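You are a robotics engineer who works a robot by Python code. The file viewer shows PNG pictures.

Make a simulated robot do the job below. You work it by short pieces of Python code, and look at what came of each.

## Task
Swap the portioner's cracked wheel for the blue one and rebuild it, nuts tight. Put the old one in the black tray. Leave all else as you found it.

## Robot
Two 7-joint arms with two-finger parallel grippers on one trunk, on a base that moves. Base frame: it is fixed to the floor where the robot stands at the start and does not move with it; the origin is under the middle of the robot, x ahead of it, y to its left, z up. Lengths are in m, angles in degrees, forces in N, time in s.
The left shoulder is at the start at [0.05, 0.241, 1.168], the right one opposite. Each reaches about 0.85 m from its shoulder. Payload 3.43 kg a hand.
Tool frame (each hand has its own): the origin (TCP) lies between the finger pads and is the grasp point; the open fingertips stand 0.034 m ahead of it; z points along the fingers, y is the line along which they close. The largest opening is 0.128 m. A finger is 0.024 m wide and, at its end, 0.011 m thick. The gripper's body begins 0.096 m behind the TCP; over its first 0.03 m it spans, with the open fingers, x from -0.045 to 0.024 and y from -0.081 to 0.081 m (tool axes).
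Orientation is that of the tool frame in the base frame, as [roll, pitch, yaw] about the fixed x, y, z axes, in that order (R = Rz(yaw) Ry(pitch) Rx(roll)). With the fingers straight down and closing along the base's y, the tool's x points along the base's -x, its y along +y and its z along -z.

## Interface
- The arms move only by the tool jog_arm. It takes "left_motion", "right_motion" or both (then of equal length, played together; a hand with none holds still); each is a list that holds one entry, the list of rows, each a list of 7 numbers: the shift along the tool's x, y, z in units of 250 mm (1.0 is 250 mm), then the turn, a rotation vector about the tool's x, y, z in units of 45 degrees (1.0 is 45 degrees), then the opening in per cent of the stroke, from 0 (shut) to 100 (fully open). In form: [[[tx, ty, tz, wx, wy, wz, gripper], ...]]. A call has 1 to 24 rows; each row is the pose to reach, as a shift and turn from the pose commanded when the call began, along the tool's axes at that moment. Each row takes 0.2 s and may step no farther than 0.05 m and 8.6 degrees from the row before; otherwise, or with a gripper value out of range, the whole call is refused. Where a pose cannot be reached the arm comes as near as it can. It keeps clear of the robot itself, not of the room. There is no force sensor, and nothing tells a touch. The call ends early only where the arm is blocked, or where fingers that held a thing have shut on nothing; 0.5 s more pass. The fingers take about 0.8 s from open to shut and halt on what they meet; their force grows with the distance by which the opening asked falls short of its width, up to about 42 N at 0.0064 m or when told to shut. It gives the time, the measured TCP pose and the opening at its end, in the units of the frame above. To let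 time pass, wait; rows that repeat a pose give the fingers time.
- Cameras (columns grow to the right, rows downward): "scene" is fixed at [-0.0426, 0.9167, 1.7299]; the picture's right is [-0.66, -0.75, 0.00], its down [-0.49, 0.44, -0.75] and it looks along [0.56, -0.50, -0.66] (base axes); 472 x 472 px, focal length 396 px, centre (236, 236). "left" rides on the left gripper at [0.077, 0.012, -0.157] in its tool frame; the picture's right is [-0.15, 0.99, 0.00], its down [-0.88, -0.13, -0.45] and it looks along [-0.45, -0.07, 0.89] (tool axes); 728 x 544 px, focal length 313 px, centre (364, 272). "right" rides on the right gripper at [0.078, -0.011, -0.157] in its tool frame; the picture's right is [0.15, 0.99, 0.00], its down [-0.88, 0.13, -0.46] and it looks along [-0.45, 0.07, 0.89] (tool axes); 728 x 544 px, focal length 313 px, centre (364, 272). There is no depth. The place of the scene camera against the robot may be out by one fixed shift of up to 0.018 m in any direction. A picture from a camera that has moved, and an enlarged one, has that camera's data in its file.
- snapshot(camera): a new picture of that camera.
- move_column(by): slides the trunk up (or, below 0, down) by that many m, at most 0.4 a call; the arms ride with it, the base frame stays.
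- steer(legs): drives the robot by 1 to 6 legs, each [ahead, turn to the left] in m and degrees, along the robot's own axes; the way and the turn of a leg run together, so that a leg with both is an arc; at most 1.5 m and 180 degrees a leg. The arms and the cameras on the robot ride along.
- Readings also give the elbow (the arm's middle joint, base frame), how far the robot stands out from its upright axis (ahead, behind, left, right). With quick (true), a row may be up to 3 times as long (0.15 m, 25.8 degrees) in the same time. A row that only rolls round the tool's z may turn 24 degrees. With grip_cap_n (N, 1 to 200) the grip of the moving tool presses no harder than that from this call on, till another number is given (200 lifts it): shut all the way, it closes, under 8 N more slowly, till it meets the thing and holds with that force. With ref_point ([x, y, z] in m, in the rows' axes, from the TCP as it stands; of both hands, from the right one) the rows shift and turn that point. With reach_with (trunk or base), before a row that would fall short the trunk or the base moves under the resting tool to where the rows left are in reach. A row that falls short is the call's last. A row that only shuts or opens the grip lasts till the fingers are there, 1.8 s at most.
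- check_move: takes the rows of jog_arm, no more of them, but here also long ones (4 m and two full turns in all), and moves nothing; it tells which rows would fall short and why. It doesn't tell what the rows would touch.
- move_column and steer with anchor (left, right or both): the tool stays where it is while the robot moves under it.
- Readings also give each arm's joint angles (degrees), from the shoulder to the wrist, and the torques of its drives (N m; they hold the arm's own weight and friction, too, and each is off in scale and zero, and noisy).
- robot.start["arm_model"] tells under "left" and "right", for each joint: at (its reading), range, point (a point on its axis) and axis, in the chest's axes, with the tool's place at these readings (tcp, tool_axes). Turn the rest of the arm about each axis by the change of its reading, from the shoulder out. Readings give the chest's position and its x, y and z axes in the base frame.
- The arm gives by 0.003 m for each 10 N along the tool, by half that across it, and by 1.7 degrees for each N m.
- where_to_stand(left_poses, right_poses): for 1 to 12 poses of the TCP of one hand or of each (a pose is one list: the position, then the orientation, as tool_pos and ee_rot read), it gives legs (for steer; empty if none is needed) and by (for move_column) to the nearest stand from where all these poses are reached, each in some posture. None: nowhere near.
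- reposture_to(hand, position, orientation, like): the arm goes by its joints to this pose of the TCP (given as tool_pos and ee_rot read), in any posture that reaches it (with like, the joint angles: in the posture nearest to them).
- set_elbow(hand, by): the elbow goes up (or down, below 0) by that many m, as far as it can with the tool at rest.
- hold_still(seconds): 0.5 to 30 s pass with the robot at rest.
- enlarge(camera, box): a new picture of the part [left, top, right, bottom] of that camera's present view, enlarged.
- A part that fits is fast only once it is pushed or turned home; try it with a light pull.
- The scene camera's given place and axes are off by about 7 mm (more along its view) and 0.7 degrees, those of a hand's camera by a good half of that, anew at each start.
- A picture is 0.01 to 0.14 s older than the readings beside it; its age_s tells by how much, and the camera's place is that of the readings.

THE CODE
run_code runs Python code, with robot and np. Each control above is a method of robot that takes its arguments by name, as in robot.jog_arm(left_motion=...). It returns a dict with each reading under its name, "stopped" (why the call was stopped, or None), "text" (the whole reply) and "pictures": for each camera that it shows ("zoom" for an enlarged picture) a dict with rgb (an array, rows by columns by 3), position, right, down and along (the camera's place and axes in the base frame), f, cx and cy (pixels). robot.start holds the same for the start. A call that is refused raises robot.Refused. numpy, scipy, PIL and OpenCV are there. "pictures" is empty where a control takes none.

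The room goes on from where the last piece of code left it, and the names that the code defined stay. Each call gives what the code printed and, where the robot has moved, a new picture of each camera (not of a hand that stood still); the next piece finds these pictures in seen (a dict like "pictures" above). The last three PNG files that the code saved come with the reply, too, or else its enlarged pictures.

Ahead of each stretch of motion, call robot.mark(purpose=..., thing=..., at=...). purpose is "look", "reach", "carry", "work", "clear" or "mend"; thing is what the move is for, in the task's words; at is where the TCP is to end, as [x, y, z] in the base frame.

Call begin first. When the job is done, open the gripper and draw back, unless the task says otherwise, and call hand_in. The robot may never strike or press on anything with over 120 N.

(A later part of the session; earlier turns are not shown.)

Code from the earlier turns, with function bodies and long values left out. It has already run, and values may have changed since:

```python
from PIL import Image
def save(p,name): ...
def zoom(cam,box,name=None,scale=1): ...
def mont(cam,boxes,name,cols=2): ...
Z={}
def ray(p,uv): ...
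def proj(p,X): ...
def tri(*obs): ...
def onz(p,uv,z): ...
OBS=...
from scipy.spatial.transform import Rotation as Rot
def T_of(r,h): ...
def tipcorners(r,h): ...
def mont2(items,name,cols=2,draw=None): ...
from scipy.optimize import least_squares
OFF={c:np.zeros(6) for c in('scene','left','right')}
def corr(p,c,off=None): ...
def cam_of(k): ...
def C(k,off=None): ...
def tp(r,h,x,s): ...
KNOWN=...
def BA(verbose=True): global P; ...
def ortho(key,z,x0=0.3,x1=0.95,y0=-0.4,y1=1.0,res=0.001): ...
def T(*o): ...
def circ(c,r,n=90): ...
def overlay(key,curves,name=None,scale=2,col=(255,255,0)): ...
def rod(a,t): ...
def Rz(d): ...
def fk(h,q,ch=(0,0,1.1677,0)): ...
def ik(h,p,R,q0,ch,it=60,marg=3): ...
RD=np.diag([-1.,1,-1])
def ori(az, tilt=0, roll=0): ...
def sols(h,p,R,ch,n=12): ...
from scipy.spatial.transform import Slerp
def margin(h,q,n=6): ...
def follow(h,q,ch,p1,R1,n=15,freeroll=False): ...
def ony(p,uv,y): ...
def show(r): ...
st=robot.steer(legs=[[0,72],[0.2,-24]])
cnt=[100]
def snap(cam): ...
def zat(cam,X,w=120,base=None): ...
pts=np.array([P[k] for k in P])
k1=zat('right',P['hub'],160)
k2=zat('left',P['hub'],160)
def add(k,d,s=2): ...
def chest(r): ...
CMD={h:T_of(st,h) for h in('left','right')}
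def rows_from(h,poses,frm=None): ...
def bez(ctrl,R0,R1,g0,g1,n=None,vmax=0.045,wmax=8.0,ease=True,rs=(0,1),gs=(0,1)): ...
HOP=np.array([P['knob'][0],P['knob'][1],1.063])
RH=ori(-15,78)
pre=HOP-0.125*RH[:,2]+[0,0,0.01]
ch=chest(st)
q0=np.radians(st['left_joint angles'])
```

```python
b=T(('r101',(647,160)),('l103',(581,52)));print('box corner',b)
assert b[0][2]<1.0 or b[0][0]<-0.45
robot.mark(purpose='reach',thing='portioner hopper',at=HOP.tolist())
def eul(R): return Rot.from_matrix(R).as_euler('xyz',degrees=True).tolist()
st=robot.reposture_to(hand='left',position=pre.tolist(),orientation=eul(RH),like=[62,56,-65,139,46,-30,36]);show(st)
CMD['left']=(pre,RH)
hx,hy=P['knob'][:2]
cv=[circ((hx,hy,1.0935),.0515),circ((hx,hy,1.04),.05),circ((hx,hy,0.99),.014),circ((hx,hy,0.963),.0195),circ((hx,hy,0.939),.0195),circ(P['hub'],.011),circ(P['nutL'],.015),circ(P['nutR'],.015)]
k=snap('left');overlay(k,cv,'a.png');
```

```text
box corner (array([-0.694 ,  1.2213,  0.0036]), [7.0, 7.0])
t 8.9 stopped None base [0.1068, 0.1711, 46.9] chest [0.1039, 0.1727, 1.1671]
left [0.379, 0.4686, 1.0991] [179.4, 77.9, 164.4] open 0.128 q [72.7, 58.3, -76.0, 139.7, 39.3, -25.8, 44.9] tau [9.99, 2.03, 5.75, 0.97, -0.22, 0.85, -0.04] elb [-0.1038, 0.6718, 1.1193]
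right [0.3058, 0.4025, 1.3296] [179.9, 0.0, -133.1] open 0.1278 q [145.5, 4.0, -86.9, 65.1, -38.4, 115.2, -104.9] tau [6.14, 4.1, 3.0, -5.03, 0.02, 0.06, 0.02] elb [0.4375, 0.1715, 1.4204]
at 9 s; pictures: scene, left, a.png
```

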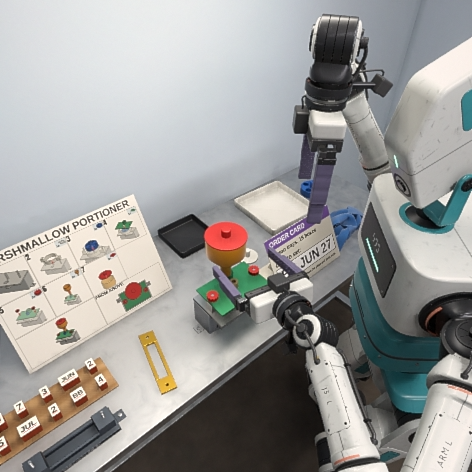

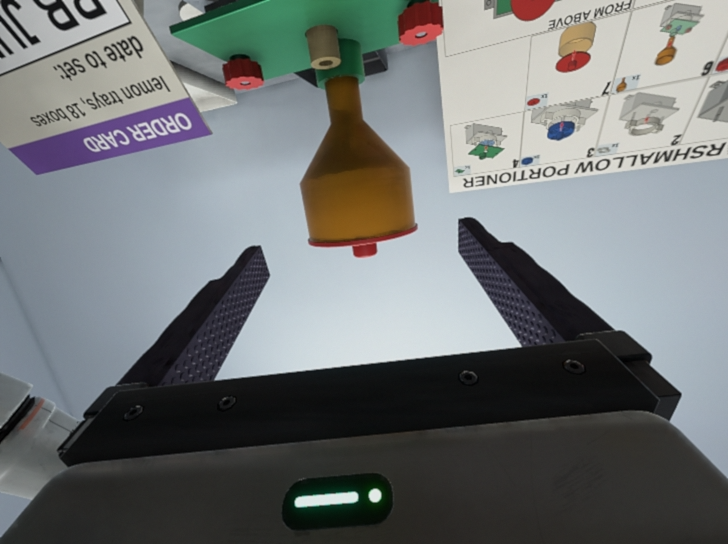

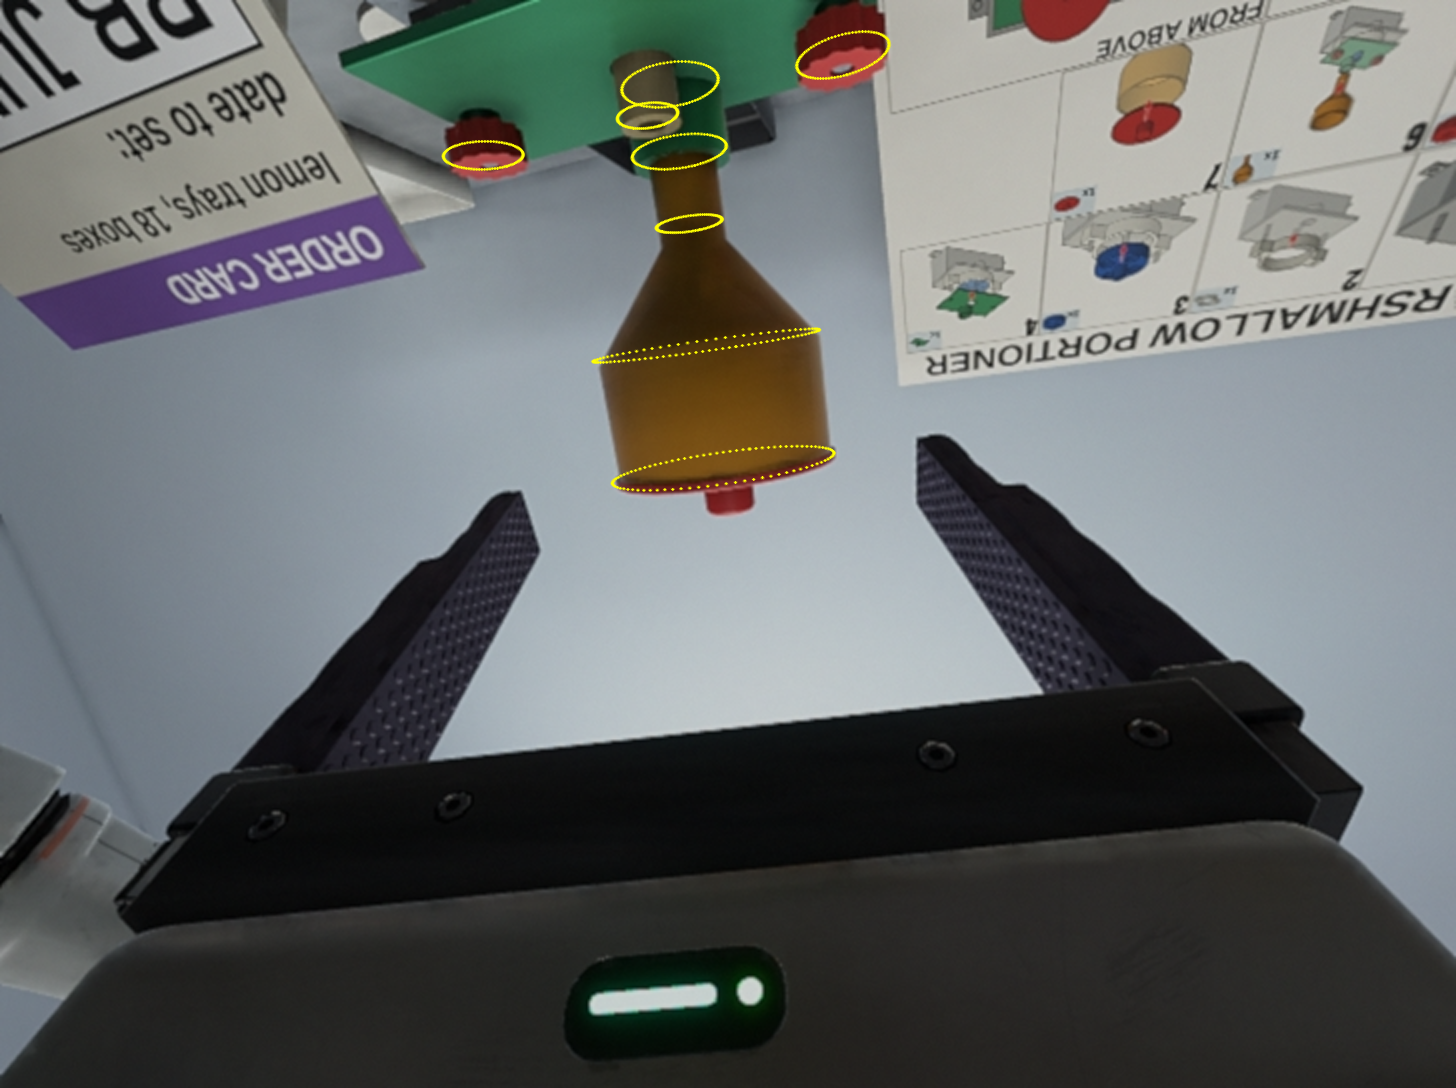

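```python
ka=zat('left',P['nutR'],120);kb=zat('left',P['nutL'],120);kc=zat('left',P['hub'],120);kd=zat('left',P['cFR'],120);print(ka,kb,kc,kd)
pts=np.array([P[k] for k in P])
def grid(keys,curves,name,scale=1,cols=2):
    ims=[overlay(k,curves,None,scale) for k in keys]
    h=max(i.shape[0] for i in ims);w=max(i.shape[1] for i in ims);rows=(len(ims)+cols-1)//cols
    M=np.zeros((rows*h,min(cols,len(ims))*w,3),np.uint8)
    for i,im in enumerate(ims): M[(i//cols)*h:(i//cols)*h+im.shape[0],(i%cols)*w:(i%cols)*w+im.shape[1]]=im
    Image.fromarray(M).save(name)
grid([ka,kb,kc,kd],[pts],'a.png')
for kk,n in((ka,'nutR'),(kb,'nutL'),(kc,'hub'),(kd,'cFR')): print(n,proj(C(kk),P[n]))
```

```text
l107 l109 l111 l113
nutR [364.1345 272.3492]
nutL [364.6707 171.4333]
hub [369.1404 272.5364]
cFR [366.3056 156.2749]
at 9 s; pictures: a.png
```

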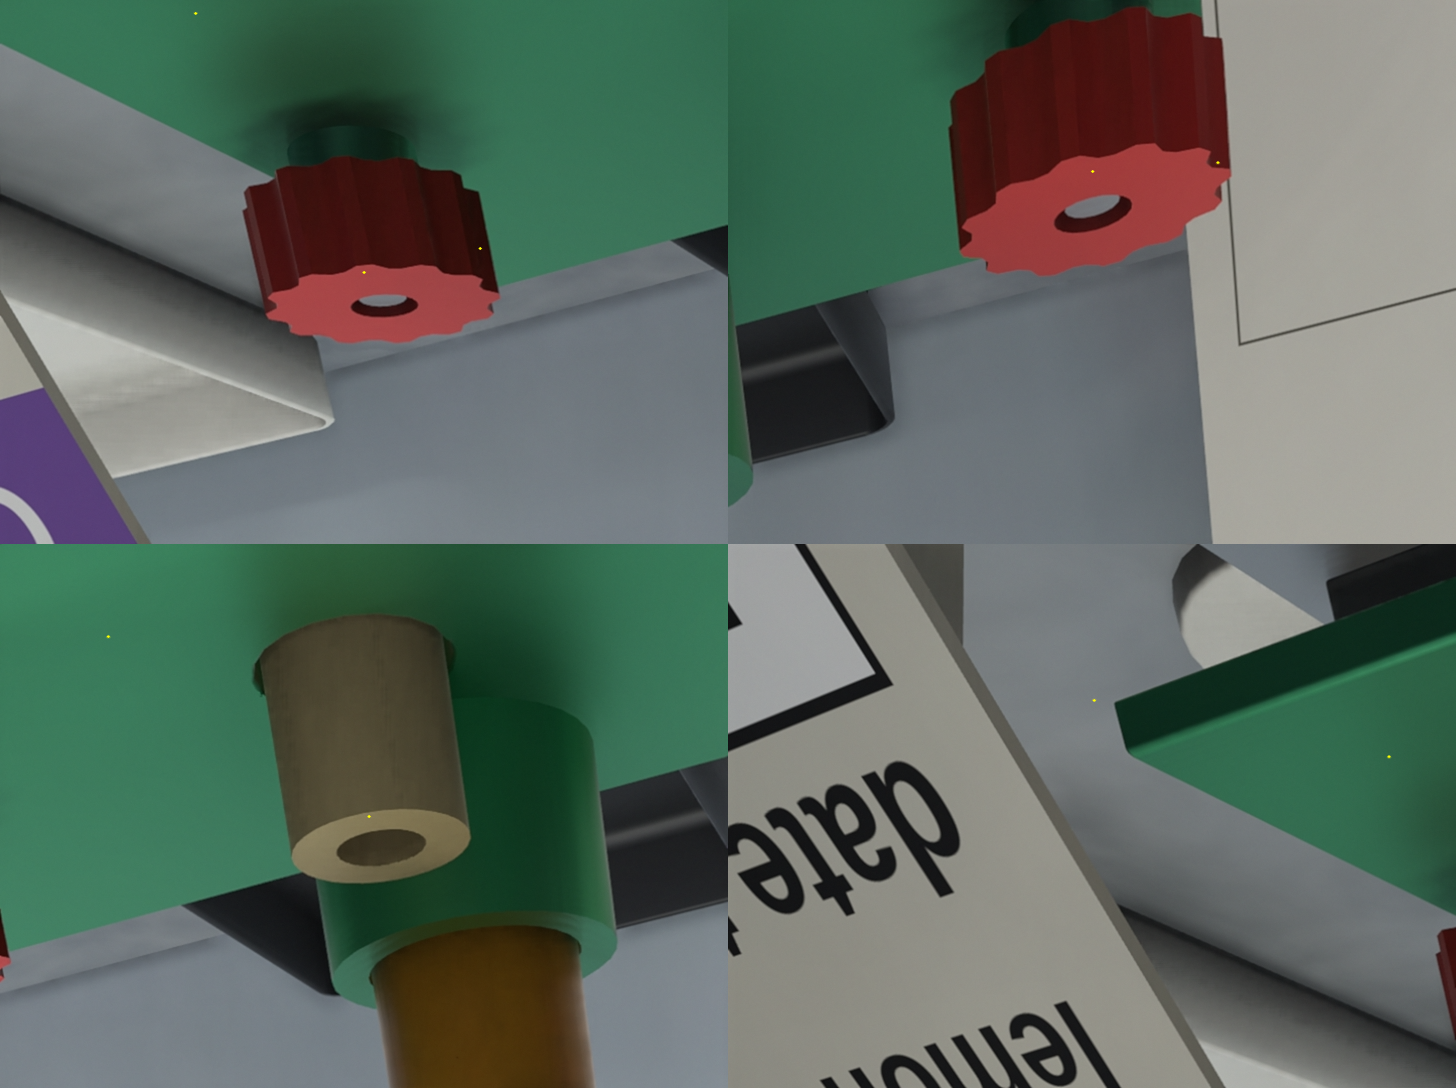

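```python
add('l107',dict(nutR=(384,304)),1);add('l109',dict(nutL=(365,212.5)),1);add('l111',dict(hub=(381,303)),1);add('l113',dict(cFR=(400,210)),1)
BA()
```

```text
scene [ 9.0014  4.5758 10.1603] [ 0.2533  0.8996 -1.009 ]
left [ 0.152  -4.185  -4.6564] [-0.4817  0.9348 -0.5264]
right [ 4.8512 -1.8968 -1.0849] [-0.0874  0.0925 -0.0175]
known [14.1 12.   6.6  7.7  7.1  6.2  2.7  3.8  2.   3.3  3.8  2.1]
nutR [0.463  0.3679 0.9606] sd [0.7 0.4 0.3] res [0.7 1.  1.  0.8 2.1]
nutL [0.4649 0.5076 0.9603] sd [0.8 0.4 0.4] res [0.6 0.4 0.2 0.7 0.5 2.4]
hub [0.4641 0.4377 0.9617] sd [0.7 0.4 0.3] res [0.1 0.2 0.6 0.6 1.  1.1]
cFR [0.4097 0.3558 0.9428] sd [0.7 0.4 0.4] res [3.  0.5 0.5 1.4 2.2]
cFL [0.4115 0.5212 0.9431] sd [0.8 0.4 0.6] res [0.9 0.3 1.9 0.8 0.2]
cBL [0.5188 0.52   0.9427] sd [0.9 0.5 0.7] res [0.9 0.6 0.4 0.1]
cBR [0.5173 0.3539 0.9408] sd [1.1 0.6 1.4] res [0.4 0.3 0.4]
knob [0.4963 0.4371 1.1162] sd [0.7 0.5 0.6] res [0.7 1.4 1.6 1.1]
screwL [0.4894 0.5398 0.8277] sd [1.3 0.6 1.2] res [1.  0.6 1.3]
wknob [0.6112 0.2453 0.8495] sd [1.2 0.7 1. ] res [1.5 1.1 1.2]
blue [ 0.7174 -0.203   0.872 ] sd [2.7 2.  2.9] res [0.4 0.5]
bnut [0.6695 0.3091 0.8365] sd [1.7 0.9 2. ] res [0.3 0.2]
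at 9 s; pictures: none, as the robot has not moved
```

```python
VO={}
def vkey(k): return (cam_of(k),)+tuple(np.round(Z[k]['position'],4))+tuple(np.round(Z[k]['right'],3))
def BA2(lens=False,verbose=True,apply=True,sp=0.0005,sr=0.0012):
    global P
    names=[k for k in OBS if len(OBS[k])>1];cs=['scene','left','right']
    keys=sorted({a for k in names for a,_ in OBS[k]}|{k[0] for k in KNOWN})
    views=sorted({vkey(k) for k in keys if k[0]!='s'});vi={k:views.index(vkey(k)) for k in keys if k[0]!='s'}
    n0=18+3*len(names);n1=n0+6*len(views)
    x0=np.concatenate([OFF[c] for c in cs]+[tri(*[(C(a),uv) for a,uv in OBS[k]])[0] for k in names]+[np.zeros(6*len(views)+6)])
    R0={}
    for k in keys:
        U,_,Vt=np.linalg.svd(np.stack([Z[k]['right'],Z[k]['down'],Z[k]['along']],1));R0[k]=U@Vt
    def f(x,det=False):
        Rc=Rot.from_rotvec(x[:18].reshape(3,6)[:,3:]).as_matrix();V=x[n0:n1].reshape(-1,6);Rv=Rot.from_rotvec(V[:,3:]).as_matrix();L=x[n1:].reshape(3,2)
        def pr(k,X,own=False):
            ci=cs.index(cam_of(k));p=Z[k]
            d=R0[k].T@(X-p['position'])
            if k in vi and not own: d=Rv[vi[k]].T@(d-V[vi[k],:3])
            d=Rc[ci].T@(d-x[6*ci:6*ci+3]);u=d[:2]/d[2];u=u*(1+L[ci,0]+L[ci,1]*(u@u))
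            return np.array([p['cx'],p['cy']])+p['f']*u
        res=[x[:6]/.012]+[x[6*i:6*i+6]/np.array([.004]*3+[.007]*3) for i in(1,2)]+[(V/np.array([sp]*3+[sr]*3)).ravel(),L.ravel()/(0.02 if lens else 1e-5)]
        D={}
        for a,uv,X,s in KNOWN:
            e=pr(a,X,True)-uv;res.append(e/s);D.setdefault('known',[]).append(e)
        for i,k in enumerate(names):
            X=x[18+3*i:21+3*i]
            for a,uv in OBS[k]:
                s=np.hypot(0.8,Z[a]['f']*0.0002/np.linalg.norm(X-Z[a]['position']))
                e=pr(a,X)-uv;res.append(e/s);D.setdefault(k,[]).append(e)
        return D if det else np.concatenate(res)
    sol=least_squares(f,x0,loss='soft_l1',f_scale=2,x_scale='jac');x=sol.x
    PP={k:x[18+3*i:21+3*i] for i,k in enumerate(names)}
    if apply:
        for i,c in enumerate(cs): OFF[c]=x[6*i:6*i+6]
        P=PP
    sd=np.sqrt(np.diag(np.linalg.inv(sol.jac.T@sol.jac)))
    if verbose:
        D=f(x,True);print('cost',sol.cost,'lens',x[n1:],sd[n1:])
        for i,c in enumerate(cs): print(c,x[6*i:6*i+3]*1000,np.degrees(x[6*i+3:6*i+6]))
        for v,o in zip(views,x[n0:n1].reshape(-1,6)): print(' view',v[0],np.array(v[1:4]),(o[:3]*1000).round(2),np.degrees(o[3:]).round(2))
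        print('known',np.round(np.linalg.norm(D['known'],axis=1),1))
        for i,k in enumerate(names): print(k,PP[k],'sd',np.round(sd[18+3*i:21+3*i]*1000,1),'res',np.round(np.linalg.norm(D[k],axis=1),1))
BA2(lens=True,apply=False);BA2()
```

```text
cost 27.296500013160195 lens [ 0.0121 -0.0082  0.0012  0.0013 -0.0035  0.0029] [0.0103 0.0116 0.004  0.0029 0.0041 0.0045]
scene [6.9238 5.5643 1.9938] [ 0.3322  1.0144 -0.9315]
left [ 1.5942 -4.6174 -3.5679] [-0.5621  0.6147 -0.4742]
right [ 5.5741 -1.9498  1.1696] [-0.0562 -0.0812  0.0472]
 view left [-0.0298  0.7022  1.4196] [0.01 0.03 0.08] [-0.02  0.04  0.01]
 view left [0.2194 0.5239 1.0571] [-0.62 -0.08 -0.59] [ 0.02 -0.06 -0.02]
 view left [0.2952 0.4588 1.4204] [ 0.32  0.37 -0.15] [-0.04  0.02 -0.02]
 view right [ 0.2279 -0.0029  1.4873] [ 0.19  0.27 -0.05] [-0.02  0.05  0.04]
 view right [0.2609 0.3372 1.4885] [-0.21  0.03  0.16] [-0.   -0.06 -0.05]
known [8.5 7.5 4.5 5.7 1.7 3.  1.7 2.1 1.9 2.3 3.4 3.5]
nutR [0.4641 0.3668 0.9601] sd [1.  0.7 0.8] res [0.6 0.6 0.9 0.4 0.3]
nutL [0.4663 0.5066 0.9601] sd [1.1 0.6 0.8] res [0.3 0.2 0.5 0.2 0.7 0.7]
hub [0.4653 0.4366 0.9613] sd [1.1 0.6 0.8] res [0.4 0.1 0.6 0.2 0.8 1.2]
cFR [0.4108 0.3547 0.9421] sd [1.  0.7 0.8] res [1.3 0.2 0.3 0.8 0.6]
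cFL [0.413  0.5201 0.9424] sd [1.1 0.7 0.9] res [0.5 0.3 1.9 0.6 0.4]
cBL [0.5202 0.5186 0.9423] sd [1.3 0.7 1.1] res [0.4 0.8 0.1 0.3]
cBR [0.5187 0.3526 0.9402] sd [1.3 0.8 1.5] res [0.3 0.2 0.2]
knob [0.4976 0.4365 1.1152] sd [0.8 0.5 0.8] res [0.5 1.2 0.8 0.9]
screwL [0.4913 0.5381 0.827 ] sd [1.6 0.9 1.6] res [0.5 0.3 0.6]
wknob [0.6114 0.2441 0.8506] sd [1.7 1.1 1.6] res [0.5 0.5 0.5]
blue [ 0.7188 -0.2049  0.8699] sd [3.7 3.1 4.2] res [0.5 0.5]
bnut [0.6694 0.3075 0.8382] sd [2.2 1.2 2.2] res [0. 0.]
cost 28.97497439389353 lens [ 0. -0.  0.  0. -0.  0.] [0. 0. 0. 0. 0. 0.]
scene [ 7.3959  5.8161 11.8217] [ 0.3635  0.9962 -0.9036]
left [ 1.4253 -4.6692 -3.1987] [-0.5747  0.6562 -0.4636]
right [ 5.7778 -1.9341  0.0882] [-0.0624 -0.1197  0.0305]
 view left [-0.0298  0.7022  1.4196] [0.04 0.04 0.11] [-0.03  0.05  0.01]
 view left [0.2194 0.5239 1.0571] [-0.62 -0.15 -0.64] [ 0.03 -0.06 -0.02]
 view left [0.2952 0.4588 1.4204] [ 0.25  0.42 -0.13] [-0.04  0.   -0.02]
 view right [ 0.2279 -0.0029  1.4873] [ 0.25  0.3  -0.06] [-0.03  0.06  0.04]
 view right [0.2609 0.3372 1.4885] [-0.18  0.01  0.  ] [ 0.01 -0.07 -0.05]
known [8.2 7.2 4.1 5.4 2.1 3.2 1.1 2.4 2.1 2.5 3.9 3.1]
nutR [0.4643 0.3667 0.9599] sd [0.9 0.6 0.7] res [0.5 0.6 0.9 0.2 0.4]
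nutL [0.4665 0.5066 0.9599] sd [1.  0.6 0.7] res [0.2 0.2 0.4 0.1 0.8 0.8]
hub [0.4655 0.4366 0.9612] sd [0.9 0.6 0.7] res [0.3 0.1 0.6 0.2 0.8 1.2]
cFR [0.4109 0.3546 0.9419] sd [0.9 0.6 0.7] res [1.4 0.3 0.2 0.9 0.6]
cFL [0.4132 0.5202 0.9421] sd [1.  0.6 0.8] res [0.5 0.4 2.  0.3 0.5]
cBL [0.5205 0.5186 0.9421] sd [1.1 0.7 1. ] res [0.5 0.7 0.4 0.3]
cBR [0.5188 0.3526 0.9403] sd [1.2 0.7 1.4] res [0.3 0.2 0.2]
knob [0.4975 0.4364 1.1155] sd [0.7 0.5 0.7] res [0.6 1.2 1.1 1. ]
screwL [0.4916 0.5383 0.8265] sd [1.5 0.8 1.3] res [0.5 0.4 0.7]
wknob [0.6117 0.2438 0.8503] sd [1.4 0.8 1.3] res [0.6 0.4 0.6]
blue [ 0.7163 -0.2033  0.8735] sd [2.8 2.1 2.9] res [0.6 0.6]
bnut [0.6699 0.3072 0.8376] sd [1.8 0.9 1.9] res [0.1 0.1]
at 9 s; pictures: none, as the robot has not moved
```

```python
LOG=[]
def go(left=None,right=None,**kw):
    global st
    seq={h:list(s) for h,s in(('left',left),('right',right)) if s}
    n=max(len(s) for s in seq.values())
    for h in seq: seq[h]+= [seq[h][-1]]*(n-len(seq[h]))
    m=int(np.ceil(n/24));sz=int(np.ceil(n/m))
    for i in range(0,n,sz):
        st=robot.jog_arm(**{h+'_motion':[rows_from(h,s[i:i+sz])] for h,s in seq.items()},**kw)
        if st['stopped']:
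            print('STOPPED',st['text']);raise RuntimeError('stopped')
        for h,s in seq.items():
            e=s[min(i+sz,n)-1];CMD[h]=(np.array(e[0],float),e[1])
    for h in seq: rep(h)
    return st
def rep(h):
    p,R=T_of(st,h);dp=(p-CMD[h][0])*1000;dr=np.degrees(Rot.from_matrix(R@CMD[h][1].T).as_rotvec())
    LOG.append((h,st['t'],CMD[h],(p,R),st[h+'_opening'],st[h+'_joint angles'],st[h+'_joint torques']))
    print('t',st['t'],h,p,'err mm',dp.round(1),'deg',dr.round(2),'open',st[h+'_opening'],'q',st[h+'_joint angles'],'tau',st[h+'_joint torques'],'elb',st[h+'_elbow'],'chz',st['chest position'][2])
def line(p0,p1,R,g,n,g1=None):
    p0=np.array(p0,float);p1=np.array(p1,float)
    return [(p0+(p1-p0)*s,R,g+(0 if g1 is None else (g1-g)*s)) for s in np.linspace(0,1,n+1)[1:]]
HOP=np.array([0.4975,0.4362,1.065])
robot.mark(purpose='reach',thing='portioner hopper',at=HOP.tolist())
go(left=bez([pre,HOP],RH,RH,.128,.128,vmax=0.03))
print(st['text'])
hx,hy=HOP[:2]
cv=[circ((hx,hy,1.095),.0515),circ((hx,hy,1.044),.049),circ((hx,hy,0.996),.014),circ((hx,hy,0.9655),.0195)]
k=snap('left');overlay(k,cv,'a.png');k=snap('right');overlay(k,cv,'b.png');
```

```text
t 10.6 left [0.4966 0.438  1.0651] err mm [-0.9  1.8  0.1] deg [-0.09 -0.18 -0.1 ] open 0.128 q [66.8, 32.1, -76.2, 120.0, 28.4, -31.3, 45.3] tau [12.09, 0.64, 7.33, 2.61, -0.46, 0.66, 0.06] elb [0.0284, 0.6603, 1.0632] chz 1.1671
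t: 10.6
left_tool_pos: [0.4966, 0.438, 1.0651]
left_ee_rot: [-179.8, 78.2, 165.1]
left_opening: 0.128
left_joint angles: [66.8, 32.1, -76.2, 120.0, 28.4, -31.3, 45.3]
left_joint torques: [12.09, 0.64, 7.33, 2.61, -0.46, 0.66, 0.06]
left_elbow: [0.0284, 0.6603, 1.0632]
right_tool_pos: [0.3056, 0.4025, 1.3297]
right_ee_rot: [179.9, 0.0, -133.1]
right_opening: 0.1278
right_joint angles: [145.5, 4.0, -86.9, 65.1, -38.4, 115.2, -104.9]
right_joint torques: [5.94, 4.76, 2.99, -4.62, 0.0, 0.0, 0.03]
right_elbow: [0.4349, 0.172, 1.4244]
left joints allow a turn about the tool's z of: [340.0, -190.0]
trunk travel left (down, up): [-0.339, 0.062]
robot x, y, heading: [0.1067, 0.1711, 46.9]
stands out: [0.544, 0.28, 0.453, 0.305]
chest position: [0.1038, 0.1727, 1.1671]
chest axes: [[0.683, 0.7304, 0.0], [-0.7304, 0.683, -0.0001], [-0.0001, 0.0, 1.0]]
at 11 s; pictures: scene, left, a.png, b.png
```

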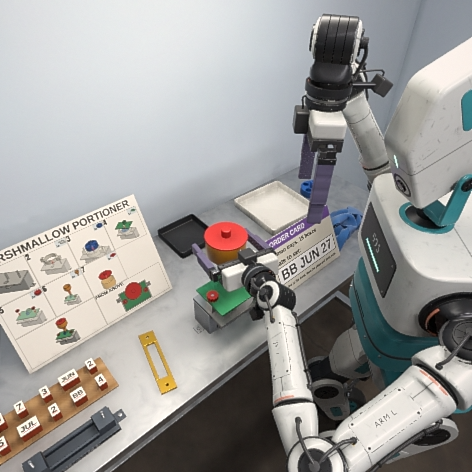

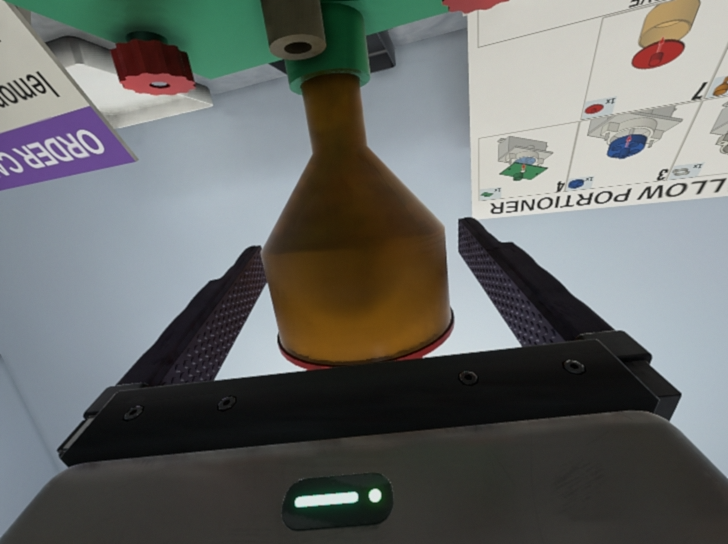

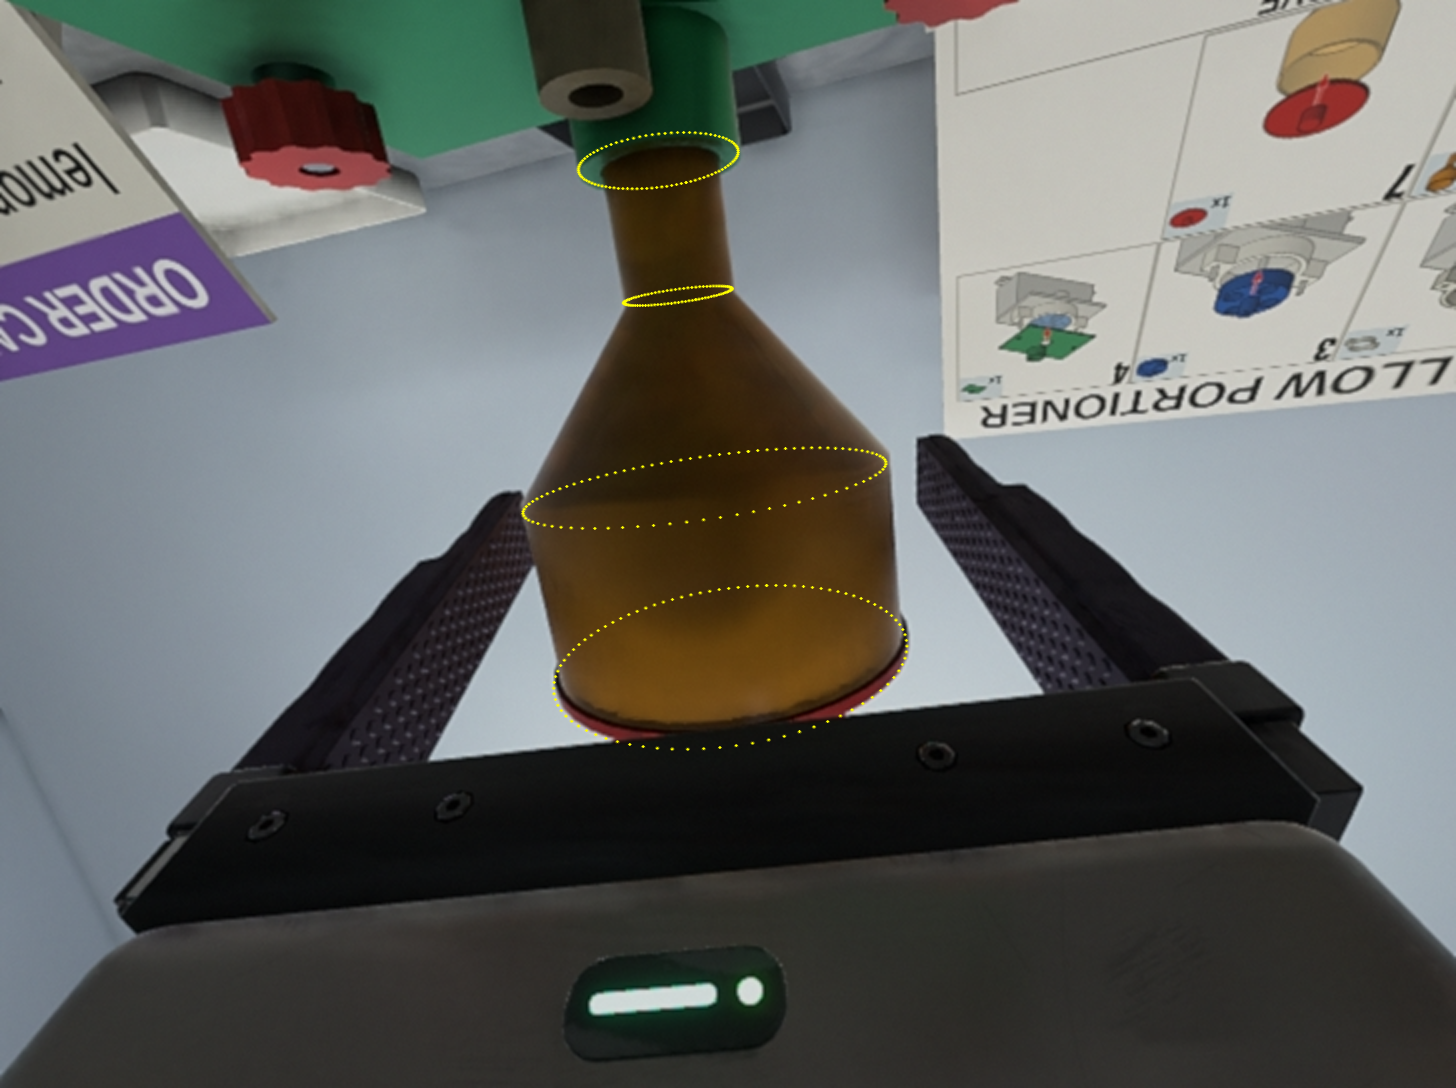

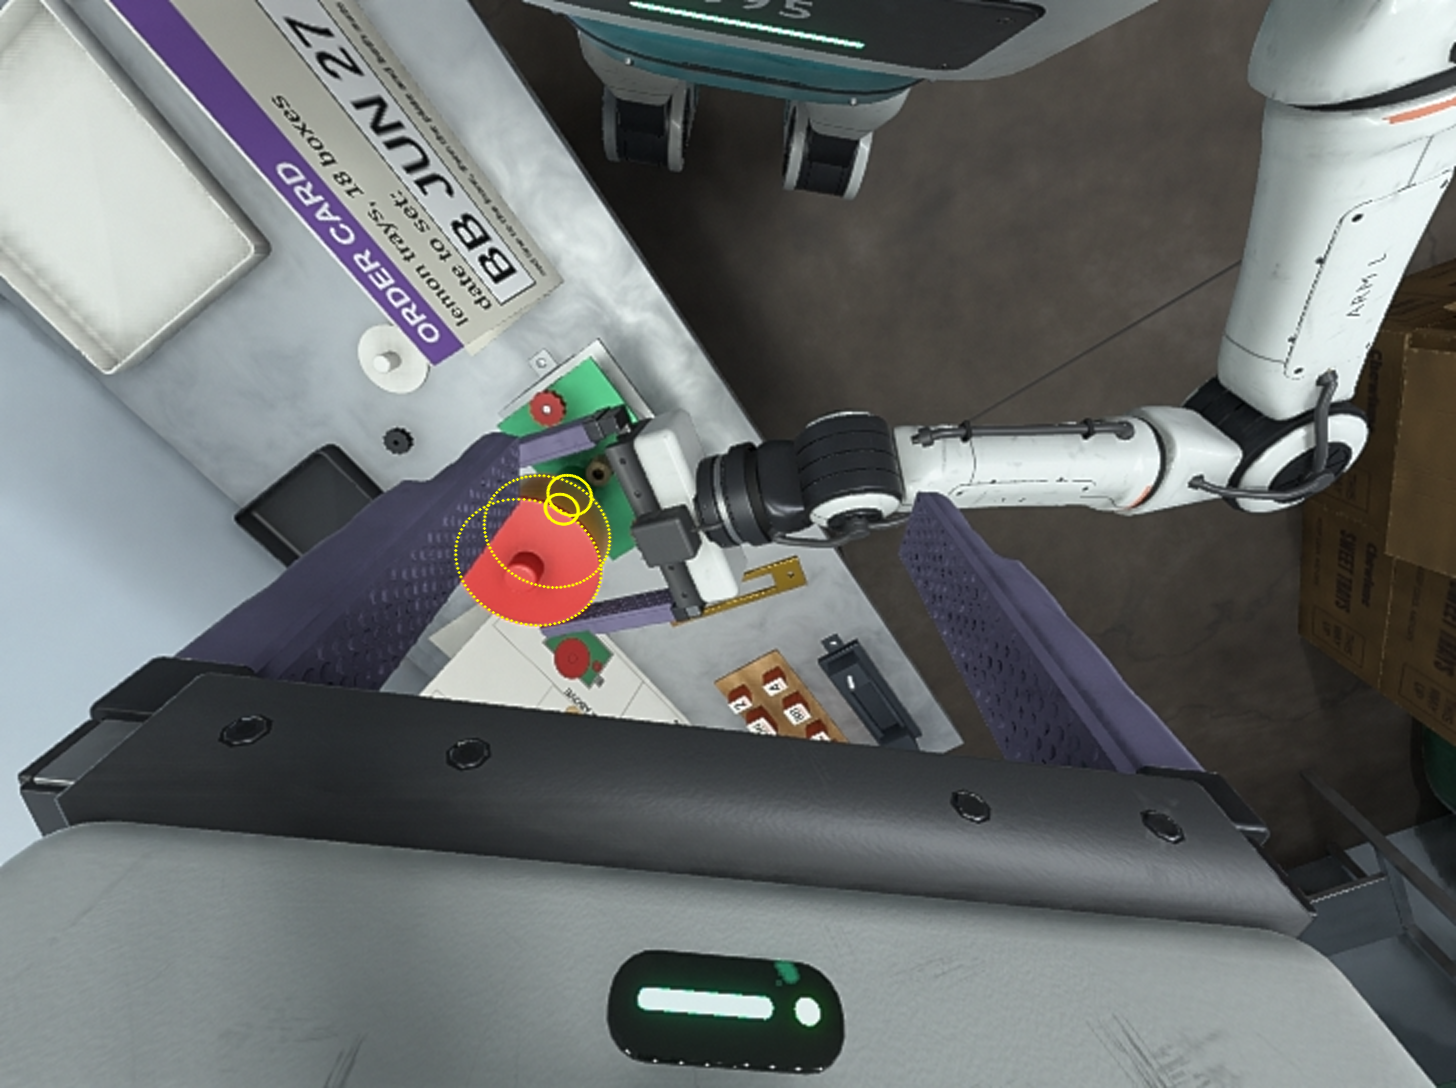

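```python
hop_ref0=zat('left',(hx,hy,0.975),240)
HOPC=HOP+[0.0005,-0.0012,0]
go(left=[(HOPC,RH,.118),(HOPC,RH,0)],grip_cap_n=25)
HOPM=T_of(st,'left')
hop_ref1=zat('left',(hx,hy,0.975),240)
grid([hop_ref0,hop_ref1],cv,'a.png')
```

```text
t 12.5 left [0.4983 0.4359 1.0647] err mm [ 0.3  0.9 -0.3] deg [-0.  0. -0.] open 0.0963 q [66.8, 31.9, -76.1, 120.0, 28.4, -31.5, 45.3] tau [12.47, 0.03, 6.92, 2.6, -0.41, 0.67, 0.03] elb [0.029, 0.6596, 1.0645] chz 1.1671
at 13 s; pictures: scene, left, a.png
```

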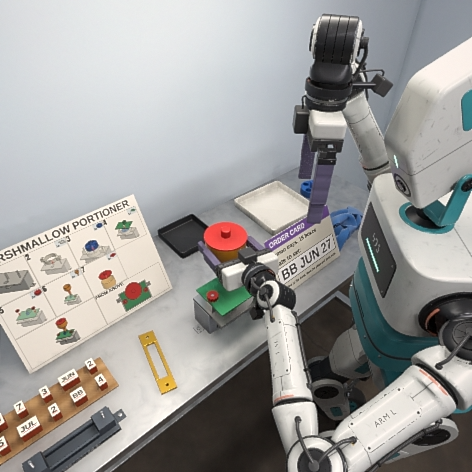

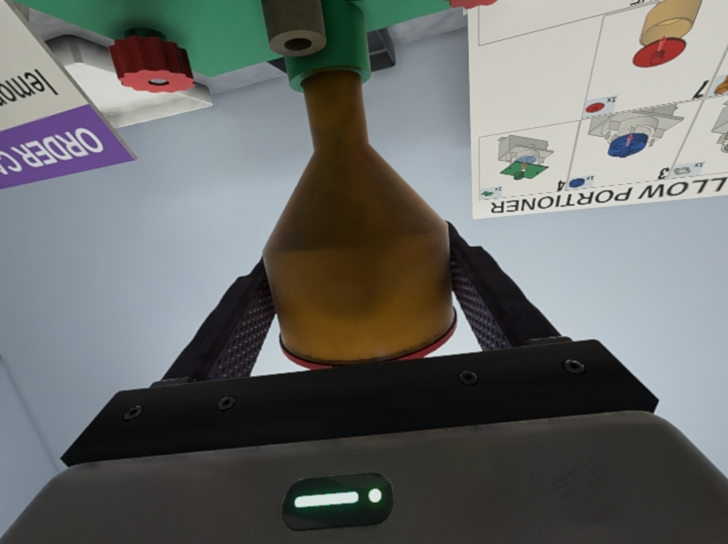

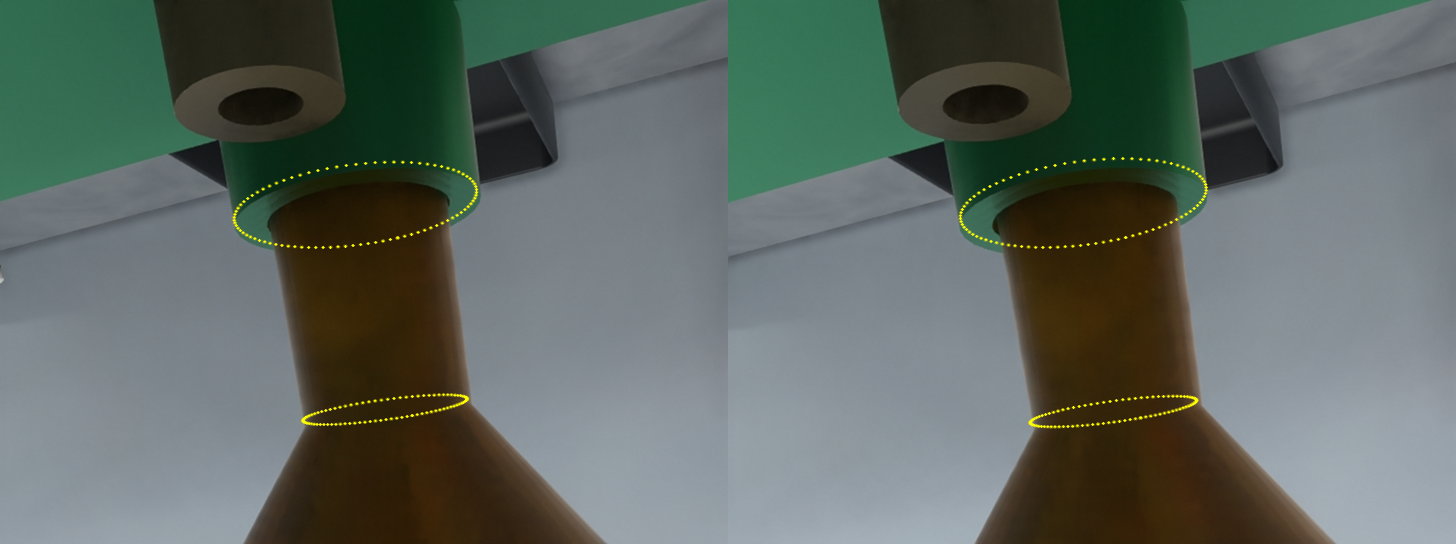

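```python
robot.mark(purpose='work',thing='portioner hopper',at=(HOPC+[0,0,.045]).tolist())
go(left=[(HOPC+[0,0,z],RH,0) for z in(.003,.008,.015,.023,.032,.04,.045)])
hop_ref2=zat('left',(hx,hy,1.0),240)
overlay(hop_ref2,[circ((hx,hy,0.9415+.045),.014),circ((hx,hy,0.996+.045),.014)],'a.png');
```

```text
t 14.2 left [0.4979 0.4357 1.1105] err mm [-0.1  0.7  0.5] deg [-0.04  0.01 -0.1 ] open 0.0963 q [74.7, 31.7, -75.6, 120.9, 35.1, -34.3, 46.8] tau [13.22, -0.1, 7.69, 1.63, -0.58, 0.94, -0.01] elb [0.0388, 0.6665, 1.0986] chz 1.1674
at 14 s; pictures: scene, left, a.png
```

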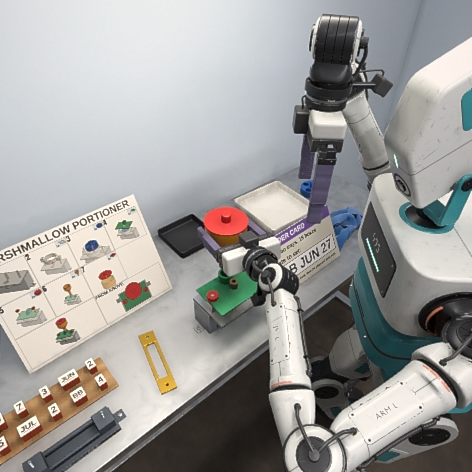

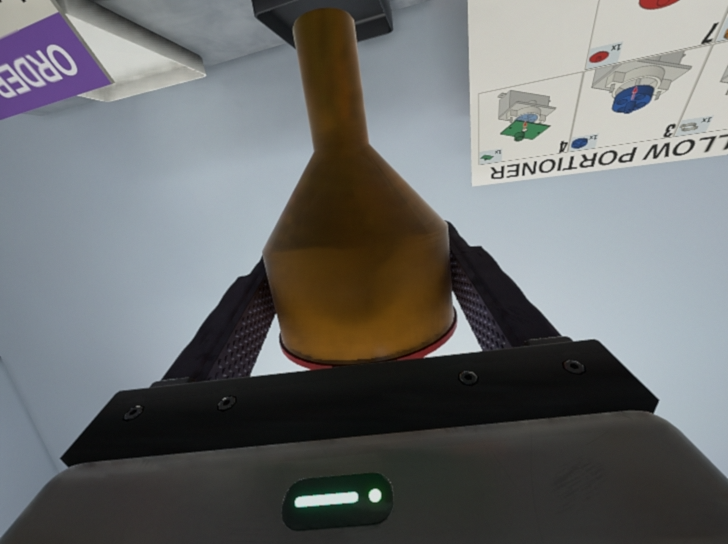

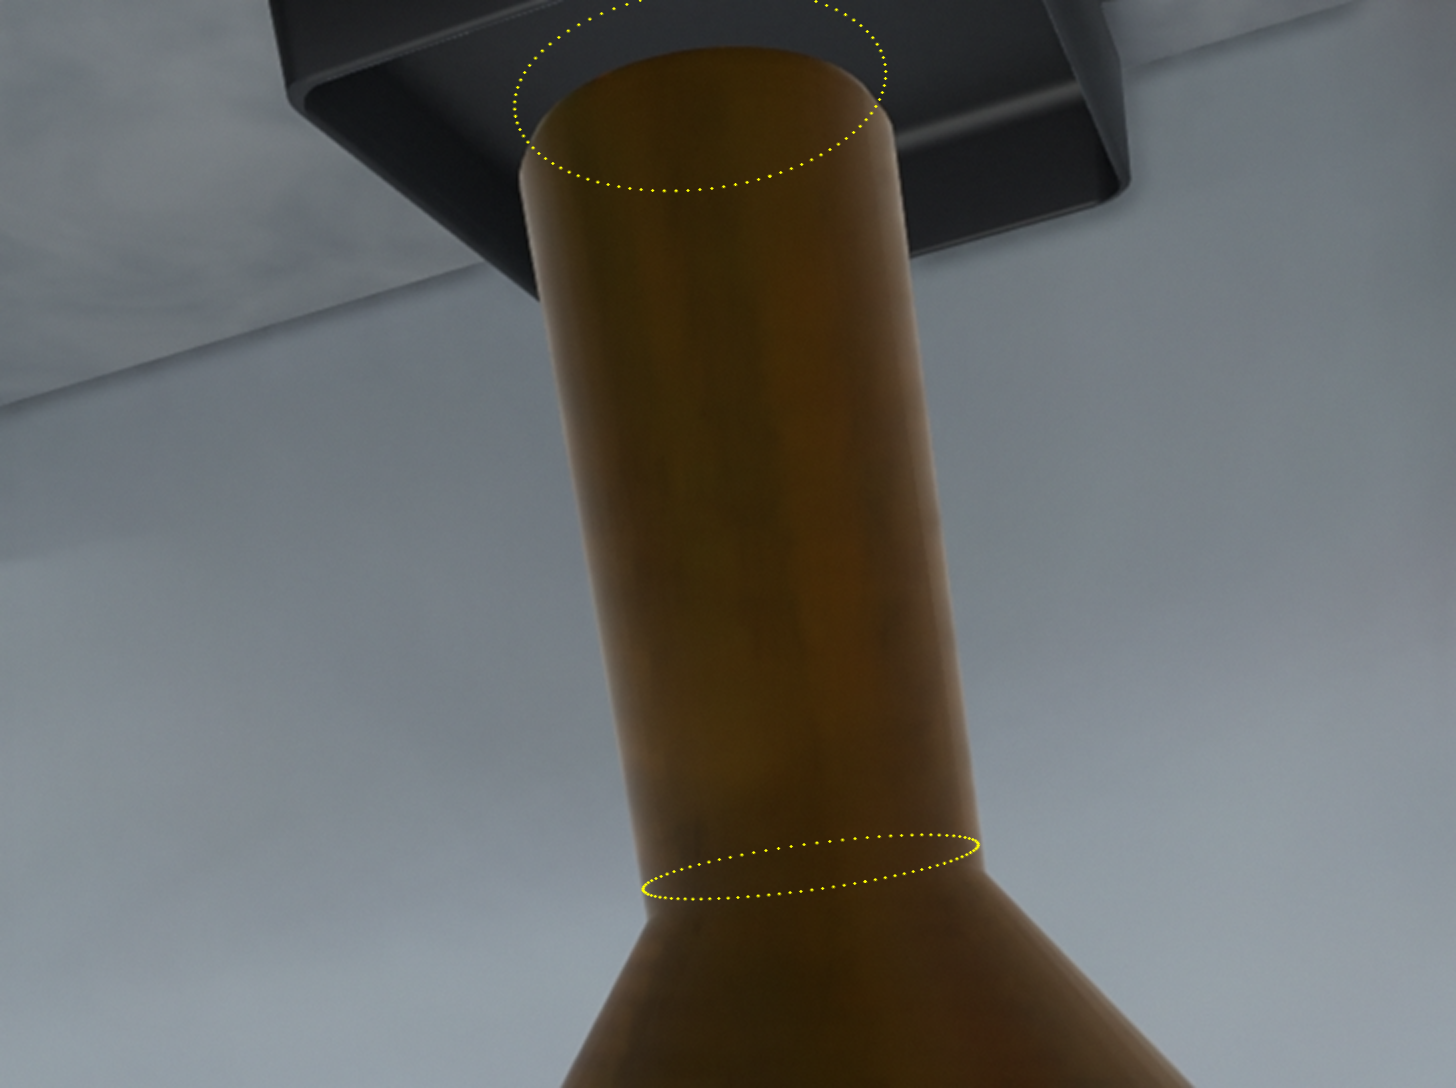

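```python
HOLD=np.array([0.38,0.71,1.035]);RHOLD=ori(-24,78)
CMD['right']=(np.array([0.3056,0.4024,1.3297]),Rot.from_euler('xyz',[179.92,0,-133.1],degrees=True).as_matrix())
YAW=[46.9]
def vpath(ctrl,yaw1,g0,g1,n=None,vmax=0.045,gs=(0,1),rs=(0,1)):
    yaw0=YAW[0]
    m=max(len(bez(ctrl,RD,RD,g0,g1,vmax=vmax)),int(np.ceil(abs(yaw1-yaw0)/8.3/(rs[1]-rs[0]))),n or 1)
    ps=bez(ctrl,RD,RD,g0,g1,n=m,gs=gs)
    return [(p,ori(yaw0+(yaw1-yaw0)*np.clip(((i+1)/m-rs[0])/(rs[1]-rs[0]),0,1)),g) for i,(p,_,g) in enumerate(ps)]
Lp=bez([CMD['left'][0],(0.47,0.62,1.115),HOLD],RH,RHOLD,0,0,vmax=0.035)
Rp=vpath([CMD['right'][0],(0.44,0.37,1.30),(*P['nutR'][:2],1.10)],-135,.128,.06)
print(len(Lp),len(Rp))
c=robot.check_move(left_motion=[rows_from('left',Lp+[Lp[-1]]*(len(Rp)-len(Lp)))],right_motion=[rows_from('right',Rp)])['text'];print(c)
if 'would fall short' not in c:
    robot.mark(purpose='carry',thing='portioner hopper, held aside while the right hand goes to the nut',at=HOLD.tolist())
    go(left=Lp,right=Rp);YAW[0]=-135
    k1=zat('right',P['hub'],300);k2=zat('left',P['hub'],200);print(k1,k2)
    pts=np.array([P[k] for k in P]);overlay(k1,[pts],'a.png');overlay(k2,[pts],'b.png')
```

```text
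11 22
right hand would fall short: row 22 (row 22: joint 6, 7 at its end (1 is at the shoulder); short by 0.003 m and 105.0 degrees; another posture of the arm reaches the last pose; with reach_with the robot looks for a place from which the rows are in reach)
at 14 s; pictures: scene
```

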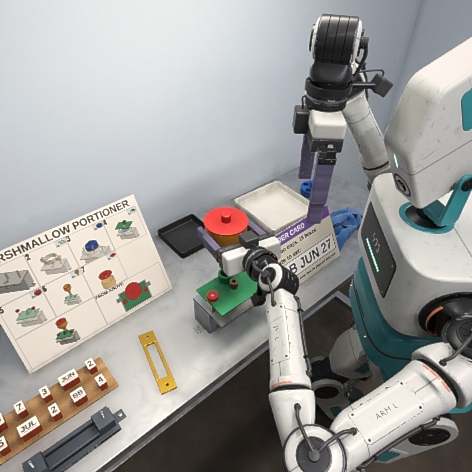

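```python
def rows_from(h,poses,frm=None):
    p0,R0=frm or CMD[h];prev=np.zeros(3);out=[]
    for p,R,g in poses:
        v=np.degrees(Rot.from_matrix(R0.T@R).as_rotvec());n=np.linalg.norm(v)
        if n>1e-6: v=min([v,v-360*v/n,v+360*v/n],key=lambda c:np.linalg.norm(c-prev))
        prev=v
        out.append([*map(float,np.round(R0.T@(np.array(p)-p0)/0.25,7)),*map(float,np.round(v/45,7)),float(np.clip(g/0.128*100,0,100))])
    return out
c=robot.check_move(left_motion=[rows_from('left',Lp+[Lp[-1]]*(len(Rp)-len(Lp)))],right_motion=[rows_from('right',Rp)])['text'];print(c)
if 'would fall short' not in c:
    robot.mark(purpose='carry',thing='portioner hopper, held aside while the right hand goes to the nut',at=HOLD.tolist())
    go(left=Lp,right=Rp);YAW[0]=-135
    k1=zat('right',P['hub'],300);k2=zat('left',P['hub'],200);print(k1,k2)
    pts=np.array([P[k] for k in P]);overlay(k1,[pts],'a.png');overlay(k2,[pts],'b.png')
```

```text
every row is in reach
t 19.4 left [0.3795 0.709  1.0358] err mm [-0.5 -1.   0.8] deg [ 0.09 -0.15  0.08] open 0.0963 q [104.6, 53.3, -127.8, 83.4, 20.0, 45.5, 67.3] tau [15.14, -1.05, 7.34, -0.85, 0.83, 0.6, 0.07] elb [-0.0766, 0.679, 1.2046] chz 1.1682
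t 19.4 right [0.4643 0.3656 1.1015] err mm [ 0.  -1.1  1.5] deg [ 0.07  0.07 -0.3 ] open 0.0611 q [145.1, 28.6, -125.0, 107.4, -45.3, 77.1, 60.5] tau [7.22, -0.21, 4.63, -4.81, -0.07, 0.07, 0.04] elb [0.5308, 0.0772, 1.3881] chz 1.1682
r123 l125
at 19 s; pictures: scene, right, left, a.png, b.png
```

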